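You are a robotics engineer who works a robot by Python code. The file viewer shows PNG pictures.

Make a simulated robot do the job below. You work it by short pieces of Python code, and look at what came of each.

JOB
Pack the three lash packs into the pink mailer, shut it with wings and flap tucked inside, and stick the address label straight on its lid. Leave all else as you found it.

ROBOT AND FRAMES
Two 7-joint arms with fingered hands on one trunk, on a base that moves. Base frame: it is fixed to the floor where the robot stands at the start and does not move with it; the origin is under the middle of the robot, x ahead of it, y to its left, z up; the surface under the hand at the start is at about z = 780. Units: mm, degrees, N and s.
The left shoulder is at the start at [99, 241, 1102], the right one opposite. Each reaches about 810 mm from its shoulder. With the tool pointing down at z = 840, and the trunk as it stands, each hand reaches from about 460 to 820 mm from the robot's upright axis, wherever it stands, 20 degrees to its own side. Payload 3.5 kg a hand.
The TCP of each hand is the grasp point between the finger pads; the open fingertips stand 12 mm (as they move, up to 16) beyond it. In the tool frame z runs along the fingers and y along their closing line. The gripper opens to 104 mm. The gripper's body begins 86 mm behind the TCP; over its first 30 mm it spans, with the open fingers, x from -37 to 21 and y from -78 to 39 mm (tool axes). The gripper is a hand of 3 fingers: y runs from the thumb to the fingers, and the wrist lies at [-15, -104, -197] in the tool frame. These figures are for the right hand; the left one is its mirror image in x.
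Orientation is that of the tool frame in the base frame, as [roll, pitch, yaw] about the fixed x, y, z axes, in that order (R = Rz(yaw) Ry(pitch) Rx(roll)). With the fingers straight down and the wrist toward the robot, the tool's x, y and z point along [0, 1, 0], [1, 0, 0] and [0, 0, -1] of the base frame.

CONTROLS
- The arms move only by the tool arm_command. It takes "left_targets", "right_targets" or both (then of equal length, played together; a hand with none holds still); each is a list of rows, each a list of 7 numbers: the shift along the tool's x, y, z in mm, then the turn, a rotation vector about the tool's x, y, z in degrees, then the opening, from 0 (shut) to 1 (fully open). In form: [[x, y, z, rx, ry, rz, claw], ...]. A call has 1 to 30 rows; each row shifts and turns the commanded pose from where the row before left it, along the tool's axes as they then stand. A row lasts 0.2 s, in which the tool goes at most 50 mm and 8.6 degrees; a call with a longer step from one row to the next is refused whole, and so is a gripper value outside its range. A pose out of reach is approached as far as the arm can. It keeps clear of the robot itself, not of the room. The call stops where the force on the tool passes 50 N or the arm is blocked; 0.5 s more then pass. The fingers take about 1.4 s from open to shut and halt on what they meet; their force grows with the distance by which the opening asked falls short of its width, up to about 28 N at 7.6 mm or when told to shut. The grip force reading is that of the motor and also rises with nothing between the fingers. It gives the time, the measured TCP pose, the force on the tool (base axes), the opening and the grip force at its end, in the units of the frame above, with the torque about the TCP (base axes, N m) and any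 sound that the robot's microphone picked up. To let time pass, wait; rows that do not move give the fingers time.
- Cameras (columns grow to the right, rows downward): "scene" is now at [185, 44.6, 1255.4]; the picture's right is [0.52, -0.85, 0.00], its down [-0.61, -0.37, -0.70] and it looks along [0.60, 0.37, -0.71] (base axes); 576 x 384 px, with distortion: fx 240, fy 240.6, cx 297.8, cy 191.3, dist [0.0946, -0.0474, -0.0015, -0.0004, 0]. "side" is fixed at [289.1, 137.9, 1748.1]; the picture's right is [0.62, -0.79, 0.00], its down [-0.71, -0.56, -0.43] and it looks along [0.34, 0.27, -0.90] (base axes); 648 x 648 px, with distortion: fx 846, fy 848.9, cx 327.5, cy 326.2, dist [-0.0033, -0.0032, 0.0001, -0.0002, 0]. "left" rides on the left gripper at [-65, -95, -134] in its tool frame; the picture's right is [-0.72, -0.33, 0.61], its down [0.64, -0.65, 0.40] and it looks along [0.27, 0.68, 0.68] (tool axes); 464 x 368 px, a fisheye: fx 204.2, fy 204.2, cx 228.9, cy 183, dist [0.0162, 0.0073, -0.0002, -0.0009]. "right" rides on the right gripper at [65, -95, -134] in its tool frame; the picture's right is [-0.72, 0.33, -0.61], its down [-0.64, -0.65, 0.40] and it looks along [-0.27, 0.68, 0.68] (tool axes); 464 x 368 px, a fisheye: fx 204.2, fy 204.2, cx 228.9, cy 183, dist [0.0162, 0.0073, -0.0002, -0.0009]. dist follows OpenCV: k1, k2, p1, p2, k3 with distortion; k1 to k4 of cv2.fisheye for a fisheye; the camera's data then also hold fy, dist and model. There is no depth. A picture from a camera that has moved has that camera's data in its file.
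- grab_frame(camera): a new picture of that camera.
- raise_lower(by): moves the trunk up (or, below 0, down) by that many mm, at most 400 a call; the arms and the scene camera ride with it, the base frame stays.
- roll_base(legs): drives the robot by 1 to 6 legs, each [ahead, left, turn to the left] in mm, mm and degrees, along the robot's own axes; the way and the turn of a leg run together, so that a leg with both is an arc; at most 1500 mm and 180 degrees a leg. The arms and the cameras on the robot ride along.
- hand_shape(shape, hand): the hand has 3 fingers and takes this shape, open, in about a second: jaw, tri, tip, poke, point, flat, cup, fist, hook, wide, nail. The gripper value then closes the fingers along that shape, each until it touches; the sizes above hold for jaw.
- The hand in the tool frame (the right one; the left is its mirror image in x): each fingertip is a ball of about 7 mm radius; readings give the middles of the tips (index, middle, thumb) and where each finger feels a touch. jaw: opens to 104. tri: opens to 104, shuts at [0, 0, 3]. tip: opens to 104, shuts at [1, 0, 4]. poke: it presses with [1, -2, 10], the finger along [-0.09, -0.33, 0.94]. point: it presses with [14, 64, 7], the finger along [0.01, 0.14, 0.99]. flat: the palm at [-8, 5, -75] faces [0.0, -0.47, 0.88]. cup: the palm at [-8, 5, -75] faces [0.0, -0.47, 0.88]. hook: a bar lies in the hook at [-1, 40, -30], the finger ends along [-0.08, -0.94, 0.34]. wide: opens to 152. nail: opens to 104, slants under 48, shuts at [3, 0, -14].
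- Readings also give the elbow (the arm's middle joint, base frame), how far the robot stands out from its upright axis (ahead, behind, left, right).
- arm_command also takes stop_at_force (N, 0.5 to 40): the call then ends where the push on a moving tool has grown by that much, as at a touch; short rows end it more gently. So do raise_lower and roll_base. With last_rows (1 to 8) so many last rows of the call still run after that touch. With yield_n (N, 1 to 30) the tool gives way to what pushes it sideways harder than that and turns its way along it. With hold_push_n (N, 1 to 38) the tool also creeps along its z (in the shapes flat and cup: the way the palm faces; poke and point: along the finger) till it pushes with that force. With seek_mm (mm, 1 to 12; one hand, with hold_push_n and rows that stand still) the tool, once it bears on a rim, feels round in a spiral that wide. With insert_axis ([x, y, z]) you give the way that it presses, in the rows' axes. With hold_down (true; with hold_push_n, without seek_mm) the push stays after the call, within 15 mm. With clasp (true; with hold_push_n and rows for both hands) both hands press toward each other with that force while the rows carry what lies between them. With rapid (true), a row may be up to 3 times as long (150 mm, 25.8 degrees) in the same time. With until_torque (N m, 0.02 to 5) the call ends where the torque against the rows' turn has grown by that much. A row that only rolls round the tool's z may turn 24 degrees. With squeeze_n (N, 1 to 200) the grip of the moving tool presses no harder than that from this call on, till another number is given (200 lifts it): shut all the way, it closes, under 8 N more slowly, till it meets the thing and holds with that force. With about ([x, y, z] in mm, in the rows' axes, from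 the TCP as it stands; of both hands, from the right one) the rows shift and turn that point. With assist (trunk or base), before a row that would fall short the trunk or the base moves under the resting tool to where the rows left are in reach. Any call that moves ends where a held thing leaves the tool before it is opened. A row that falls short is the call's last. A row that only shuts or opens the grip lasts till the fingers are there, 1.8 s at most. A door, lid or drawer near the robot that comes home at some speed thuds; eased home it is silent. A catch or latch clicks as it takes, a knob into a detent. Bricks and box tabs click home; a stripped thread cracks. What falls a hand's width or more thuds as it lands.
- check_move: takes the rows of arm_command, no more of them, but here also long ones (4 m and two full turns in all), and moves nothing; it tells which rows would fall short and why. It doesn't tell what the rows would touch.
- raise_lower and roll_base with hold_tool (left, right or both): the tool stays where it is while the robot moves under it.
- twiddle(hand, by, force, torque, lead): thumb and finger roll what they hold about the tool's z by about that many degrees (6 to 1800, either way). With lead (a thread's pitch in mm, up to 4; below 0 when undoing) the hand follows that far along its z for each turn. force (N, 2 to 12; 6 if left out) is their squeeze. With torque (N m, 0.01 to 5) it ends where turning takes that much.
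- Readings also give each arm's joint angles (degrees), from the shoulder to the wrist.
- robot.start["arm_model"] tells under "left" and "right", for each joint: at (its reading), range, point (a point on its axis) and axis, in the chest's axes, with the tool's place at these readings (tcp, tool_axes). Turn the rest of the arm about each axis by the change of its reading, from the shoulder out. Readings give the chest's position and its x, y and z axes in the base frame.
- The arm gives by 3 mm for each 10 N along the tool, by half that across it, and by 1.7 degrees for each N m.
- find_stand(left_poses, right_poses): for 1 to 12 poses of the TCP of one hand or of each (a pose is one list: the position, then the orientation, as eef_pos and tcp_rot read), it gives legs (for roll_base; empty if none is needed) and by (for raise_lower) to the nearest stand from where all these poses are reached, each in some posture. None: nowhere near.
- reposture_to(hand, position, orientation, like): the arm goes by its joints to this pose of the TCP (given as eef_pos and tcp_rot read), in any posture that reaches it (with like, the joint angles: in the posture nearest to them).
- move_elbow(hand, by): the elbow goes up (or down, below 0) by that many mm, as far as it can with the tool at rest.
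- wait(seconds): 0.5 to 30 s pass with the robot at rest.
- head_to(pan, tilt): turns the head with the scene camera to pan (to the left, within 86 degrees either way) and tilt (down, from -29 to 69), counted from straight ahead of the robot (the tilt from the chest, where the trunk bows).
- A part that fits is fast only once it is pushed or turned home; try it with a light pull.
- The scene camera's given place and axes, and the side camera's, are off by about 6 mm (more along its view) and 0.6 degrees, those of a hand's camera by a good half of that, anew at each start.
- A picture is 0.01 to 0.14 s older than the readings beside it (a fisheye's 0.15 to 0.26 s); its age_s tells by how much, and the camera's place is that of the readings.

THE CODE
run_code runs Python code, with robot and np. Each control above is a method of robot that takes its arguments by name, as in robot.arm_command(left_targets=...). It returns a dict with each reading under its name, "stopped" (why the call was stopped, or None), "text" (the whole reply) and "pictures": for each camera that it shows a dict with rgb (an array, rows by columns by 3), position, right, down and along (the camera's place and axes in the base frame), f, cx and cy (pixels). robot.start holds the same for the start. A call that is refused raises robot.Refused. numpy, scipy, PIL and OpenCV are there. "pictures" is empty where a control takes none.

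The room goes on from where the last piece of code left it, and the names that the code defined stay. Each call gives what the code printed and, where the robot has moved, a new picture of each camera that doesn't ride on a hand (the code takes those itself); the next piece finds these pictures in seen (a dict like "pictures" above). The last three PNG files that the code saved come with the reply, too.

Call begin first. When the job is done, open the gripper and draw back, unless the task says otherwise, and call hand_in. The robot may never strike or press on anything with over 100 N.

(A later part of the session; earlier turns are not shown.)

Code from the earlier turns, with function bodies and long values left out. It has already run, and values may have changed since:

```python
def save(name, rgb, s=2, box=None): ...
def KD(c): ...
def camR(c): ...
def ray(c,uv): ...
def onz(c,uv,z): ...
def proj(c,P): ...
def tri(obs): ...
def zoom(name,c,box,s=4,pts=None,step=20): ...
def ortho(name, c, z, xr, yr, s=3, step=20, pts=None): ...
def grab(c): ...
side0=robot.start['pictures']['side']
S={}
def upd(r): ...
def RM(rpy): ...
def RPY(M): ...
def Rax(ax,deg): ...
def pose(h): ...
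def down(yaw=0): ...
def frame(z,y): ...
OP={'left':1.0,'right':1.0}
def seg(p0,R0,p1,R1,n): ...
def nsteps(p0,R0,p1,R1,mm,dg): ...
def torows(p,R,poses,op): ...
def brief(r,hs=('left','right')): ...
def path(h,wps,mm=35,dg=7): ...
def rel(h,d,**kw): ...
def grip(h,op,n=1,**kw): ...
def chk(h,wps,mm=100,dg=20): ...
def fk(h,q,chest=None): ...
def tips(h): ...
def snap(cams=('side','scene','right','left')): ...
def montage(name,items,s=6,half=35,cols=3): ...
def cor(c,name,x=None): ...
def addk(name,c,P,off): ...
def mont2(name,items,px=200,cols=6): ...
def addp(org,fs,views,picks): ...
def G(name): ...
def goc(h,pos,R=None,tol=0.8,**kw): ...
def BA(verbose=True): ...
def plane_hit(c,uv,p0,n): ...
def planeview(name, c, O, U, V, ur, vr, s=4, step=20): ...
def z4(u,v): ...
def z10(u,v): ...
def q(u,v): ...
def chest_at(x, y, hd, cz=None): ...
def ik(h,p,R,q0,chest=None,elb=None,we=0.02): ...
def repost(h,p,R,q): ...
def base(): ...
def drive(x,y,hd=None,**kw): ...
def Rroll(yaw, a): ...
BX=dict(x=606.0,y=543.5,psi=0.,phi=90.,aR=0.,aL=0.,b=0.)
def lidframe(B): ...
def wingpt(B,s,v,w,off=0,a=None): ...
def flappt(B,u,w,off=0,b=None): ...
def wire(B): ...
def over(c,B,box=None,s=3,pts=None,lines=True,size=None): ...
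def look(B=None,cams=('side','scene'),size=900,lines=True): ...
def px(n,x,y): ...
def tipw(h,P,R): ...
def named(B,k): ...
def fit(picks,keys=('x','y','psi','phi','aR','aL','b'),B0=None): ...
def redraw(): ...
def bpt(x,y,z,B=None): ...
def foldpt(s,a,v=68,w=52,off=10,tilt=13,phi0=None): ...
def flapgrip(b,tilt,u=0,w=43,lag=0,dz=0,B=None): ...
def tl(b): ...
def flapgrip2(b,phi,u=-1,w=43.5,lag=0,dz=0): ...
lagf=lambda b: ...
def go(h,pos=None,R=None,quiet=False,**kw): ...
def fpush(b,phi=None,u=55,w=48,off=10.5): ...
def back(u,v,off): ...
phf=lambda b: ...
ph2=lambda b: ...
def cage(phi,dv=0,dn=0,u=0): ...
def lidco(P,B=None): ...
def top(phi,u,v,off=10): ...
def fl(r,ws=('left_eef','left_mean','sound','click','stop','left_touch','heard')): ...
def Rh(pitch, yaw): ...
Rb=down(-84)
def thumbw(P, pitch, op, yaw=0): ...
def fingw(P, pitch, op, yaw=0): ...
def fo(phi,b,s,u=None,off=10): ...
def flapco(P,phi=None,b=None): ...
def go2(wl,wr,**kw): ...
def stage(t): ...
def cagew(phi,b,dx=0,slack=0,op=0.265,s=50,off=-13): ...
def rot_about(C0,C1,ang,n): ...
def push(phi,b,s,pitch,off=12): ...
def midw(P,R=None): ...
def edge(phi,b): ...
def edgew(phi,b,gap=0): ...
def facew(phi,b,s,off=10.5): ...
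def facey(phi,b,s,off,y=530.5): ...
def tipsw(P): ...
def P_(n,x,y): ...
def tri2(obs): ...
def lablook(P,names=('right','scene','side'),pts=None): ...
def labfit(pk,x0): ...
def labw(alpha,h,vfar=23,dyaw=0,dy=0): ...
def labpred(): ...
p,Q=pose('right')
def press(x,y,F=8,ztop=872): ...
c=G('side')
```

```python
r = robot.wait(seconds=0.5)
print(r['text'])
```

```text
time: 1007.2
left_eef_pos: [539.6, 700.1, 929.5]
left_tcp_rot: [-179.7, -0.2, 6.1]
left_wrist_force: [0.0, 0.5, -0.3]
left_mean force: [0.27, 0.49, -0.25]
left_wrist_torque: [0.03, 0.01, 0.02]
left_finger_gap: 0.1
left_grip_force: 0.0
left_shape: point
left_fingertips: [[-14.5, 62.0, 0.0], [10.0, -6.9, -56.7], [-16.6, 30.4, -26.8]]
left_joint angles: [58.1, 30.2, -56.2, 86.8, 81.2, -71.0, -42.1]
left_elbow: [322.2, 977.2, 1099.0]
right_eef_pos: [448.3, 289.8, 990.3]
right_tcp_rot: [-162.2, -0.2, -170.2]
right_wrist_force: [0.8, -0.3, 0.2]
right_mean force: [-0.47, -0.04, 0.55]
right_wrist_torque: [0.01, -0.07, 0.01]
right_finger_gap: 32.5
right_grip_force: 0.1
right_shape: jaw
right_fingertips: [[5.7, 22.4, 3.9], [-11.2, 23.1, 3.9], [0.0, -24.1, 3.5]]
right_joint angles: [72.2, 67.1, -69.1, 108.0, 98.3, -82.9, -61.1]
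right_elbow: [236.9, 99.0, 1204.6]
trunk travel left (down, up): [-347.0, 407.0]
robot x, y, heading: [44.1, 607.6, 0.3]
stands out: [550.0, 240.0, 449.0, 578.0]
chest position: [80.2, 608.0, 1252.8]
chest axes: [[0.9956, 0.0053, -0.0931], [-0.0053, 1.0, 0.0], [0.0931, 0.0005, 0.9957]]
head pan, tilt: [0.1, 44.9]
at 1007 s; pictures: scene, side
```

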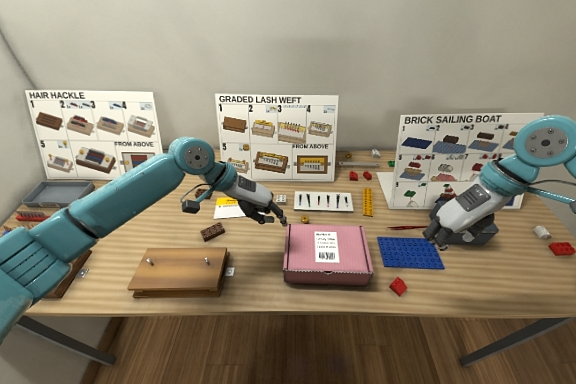

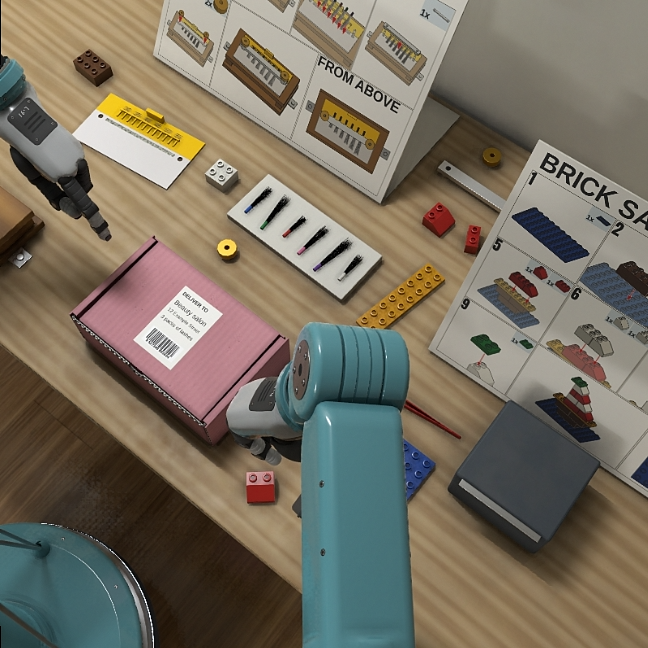

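```python
pL,RL=pose('left'); pR,RR=pose('right')
r=go('left',pL+np.array([0,20,80]),RL)
r=go('left',np.array([500,800,1030.]),RL)
r=go('right',np.array([440,220,1030.]),RR)
r=upd(robot.hand_shape(shape='jaw',hand='left')); OP['left']=1.0
r=grip('left',1.0,n=2)
r=grip('right',1.0,n=2)
r=upd(robot.wait(seconds=10)); print(r['text'])
```

```text
t=1008.2 stop=None
 left p=[538.6, 723.7, 1010.0] rpy=[-179.8, -0.1, 6.2] F=[-0.6, -0.6, 0.6] T=[-0.04, -0.01, -0.02] gap=0.1 gf=0.1
   q=[65.3, 34.4, -53.2, 92.1, 87.2, -78.4, -37.3] elbow=[332.3, 1002.7, 1133.0]
   left joints allow a turn about the tool's z of: [130.0, -190.0]
   err [-0.9  3.4  0.8] 0.2 deg
t=1009.3 stop=None
 left p=[500.0, 798.4, 1029.9] rpy=[-180.0, -0.4, 5.6] F=[0.1, -0.3, 0.2] T=[0.02, 0.03, 0.04] gap=0.1 gf=0.0
   q=[61.0, 48.4, -46.9, 102.5, 94.7, -81.0, -40.2] elbow=[287.5, 1060.6, 1143.9]
   left joints allow a turn about the tool's z of: [150.0, -180.0]
   err [ 0.  -1.6 -0.1] 0.5 deg
t=1010.5 stop=None
 right p=[440.8, 221.1, 1030.7] rpy=[-162.2, -0.1, -170.1] F=[0.0, 0.5, -0.8] T=[0.03, 0.01, 0.02] gap=32.5 gf=0.1
   q=[74.2, 75.3, -64.9, 104.0, 104.3, -89.7, -71.2] elbow=[203.1, 83.0, 1228.0]
   right joints allow a turn about the tool's z of: [140.0, -130.0]
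   err [0.8 1.1 0.7] 0.1 deg
t=1012.0 stop=None
 left p=[500.0, 798.4, 1029.9] rpy=[-179.8, -0.3, 5.7] F=[0.2, 0.3, 0.1] T=[-0.02, 0.01, -0.03] gap=98.5 gf=0.0
   q=[61.1, 48.4, -46.9, 102.5, 94.7, -81.1, -40.2] elbow=[289.5, 1062.5, 1145.6]
   left_mean force: [0.26, 0.0, -0.05]
   right_mean force: [0.07, -0.17, -0.52]
   left joints allow a turn about the tool's z of: [150.0, -180.0]
t=1017.4 stop=None
 right p=[440.7, 221.4, 1030.4] rpy=[-162.2, -0.2, -170.2] F=[-0.5, -0.1, 0.7] T=[0.01, -0.01, 0.0] gap=98.0 gf=0.1
   q=[74.2, 75.2, -65.0, 104.1, 104.2, -89.8, -71.1] elbow=[204.7, 80.4, 1221.5]
   left_mean force: [0.17, 0.11, -0.09]
   right_mean force: [0.05, 0.08, -0.03]
   right joints allow a turn about the tool's z of: [140.0, -130.0]
time: 1027.4
left_eef_pos: [500.0, 798.4, 1029.9]
left_tcp_rot: [-179.8, -0.3, 5.7]
left_wrist_force: [0.8, -0.4, -0.4]
left_mean force: [-0.05, 0.0, -0.02]
left_wrist_torque: [0.01, 0.0, 0.01]
left_finger_gap: 98.5
left_grip_force: 0.1
left_shape: jaw
left_fingertips: [[-5.8, 58.9, 3.4], [11.3, 58.9, 3.0], [-0.3, -59.9, 2.3]]
left_joint angles: [61.1, 48.4, -46.9, 102.5, 94.7, -81.1, -40.2]
left_elbow: [289.5, 1062.5, 1145.6]
right_eef_pos: [440.7, 221.4, 1030.4]
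right_tcp_rot: [-162.2, -0.2, -170.2]
right_wrist_force: [-0.3, 0.1, -0.1]
right_mean force: [-0.07, 0.02, 0.03]
right_wrist_torque: [0.0, 0.03, -0.01]
right_finger_gap: 98.0
right_grip_force: 0.0
right_shape: jaw
right_fingertips: [[6.3, 56.5, 2.8], [-10.8, 58.8, 3.3], [-0.7, -59.3, 1.7]]
right_joint angles: [74.2, 75.2, -65.0, 104.1, 104.2, -89.8, -71.1]
right_elbow: [204.7, 80.4, 1221.5]
trunk travel left (down, up): [-347.0, 407.0]
robot x, y, heading: [44.1, 607.6, 0.3]
stands out: [512.0, 240.0, 529.0, 592.0]
chest position: [81.3, 607.3, 1251.8]
chest axes: [[0.9956, 0.0053, -0.0936], [-0.0053, 1.0, 0.0], [0.0936, 0.0005, 0.9956]]
head pan, tilt: [0.1, 44.9]
at 1027 s; pictures: scene, side
```

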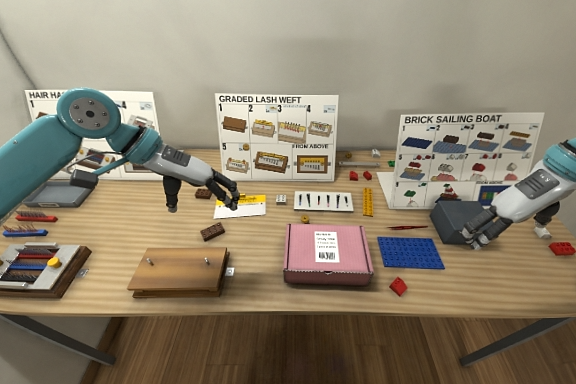

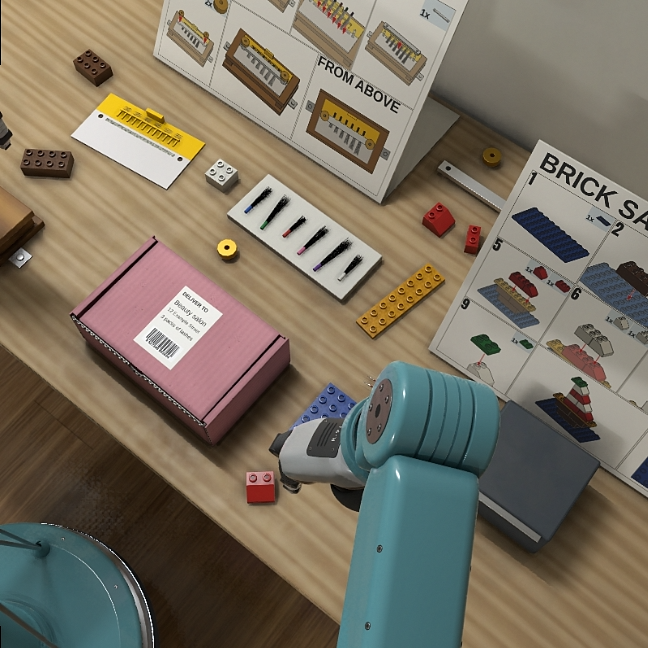

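```python
from PIL import Image
a = side0['rgb'] if isinstance(side0,dict) else side0
b = seen['side']['rgb']
a=np.array(a,dtype=np.uint8); b=np.array(b,dtype=np.uint8)
Image.fromarray(np.hstack([a,b])).save('cmp.png')
Image.fromarray(b[220:460,55:305]).resize((1000,960),Image.LANCZOS).save('zoomside.png')
s=np.array(seen['scene']['rgb'],dtype=np.uint8)
Image.fromarray(s[210:300,268:388]).resize((960,720),Image.LANCZOS).save('zoomscene.png')
```

```text
at 1027 s; pictures: cmp.png, zoomside.png, zoomscene.png
```

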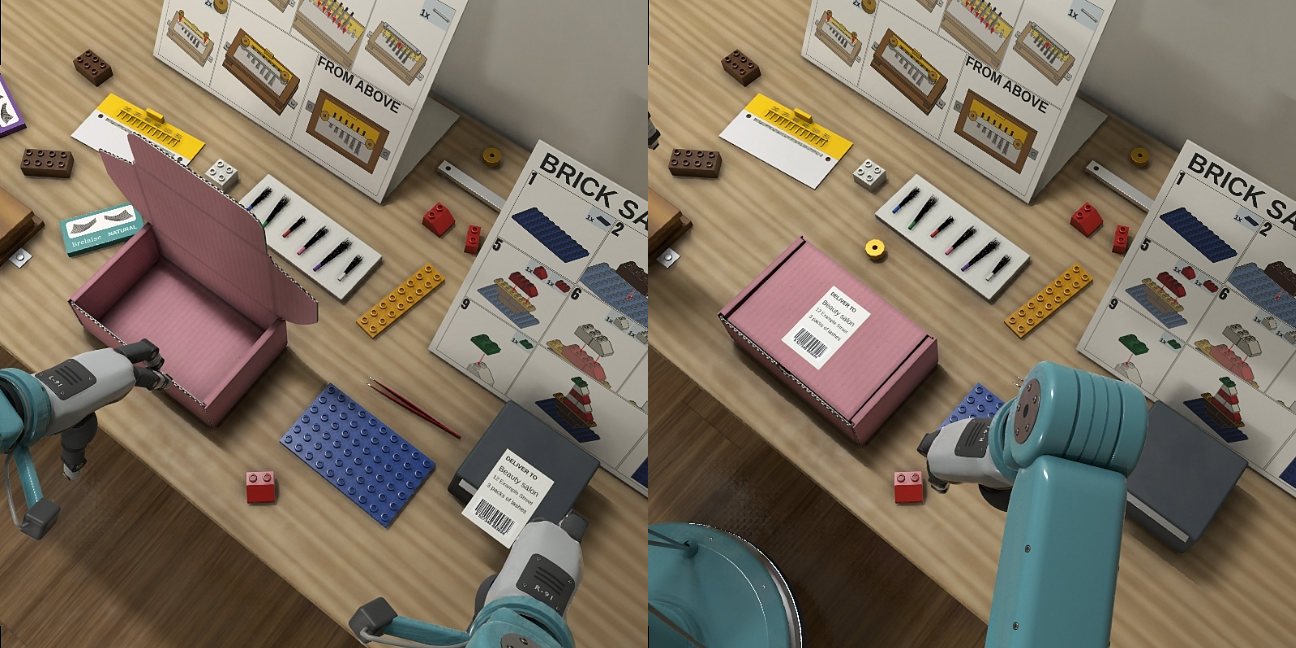

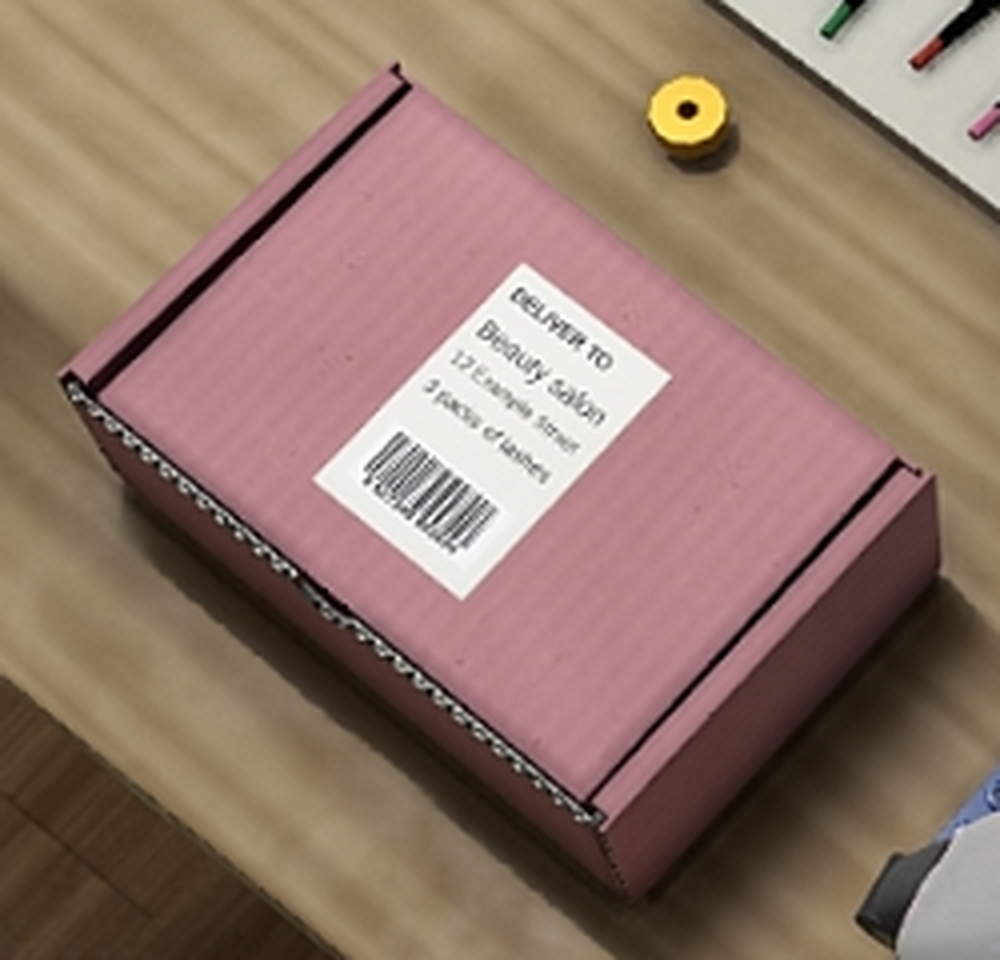

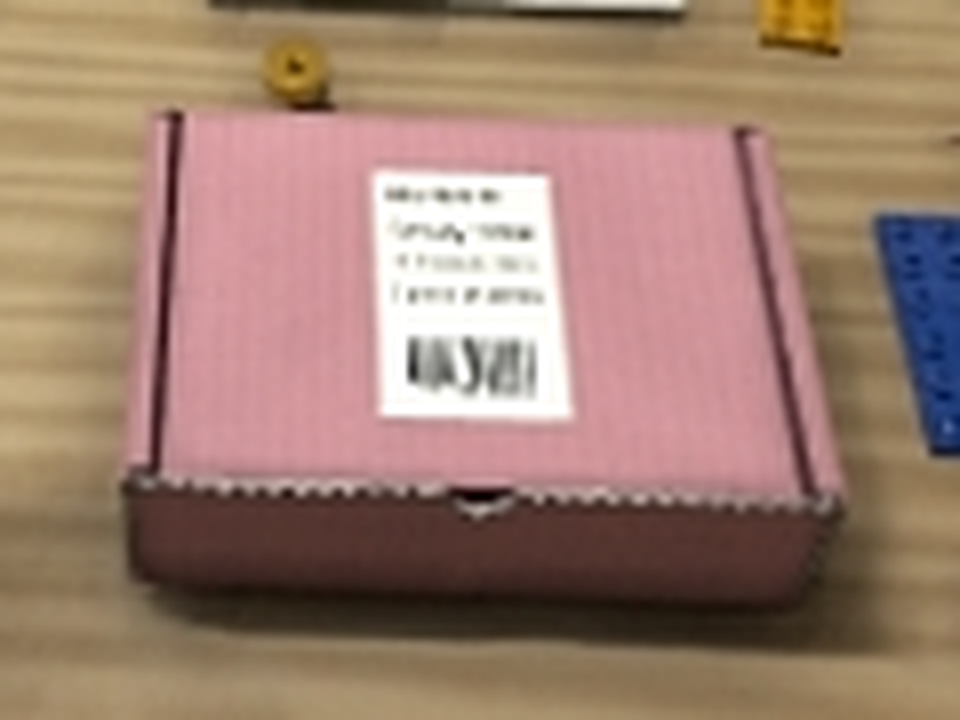

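Request:
hand_in()

```text
Handed in.
```

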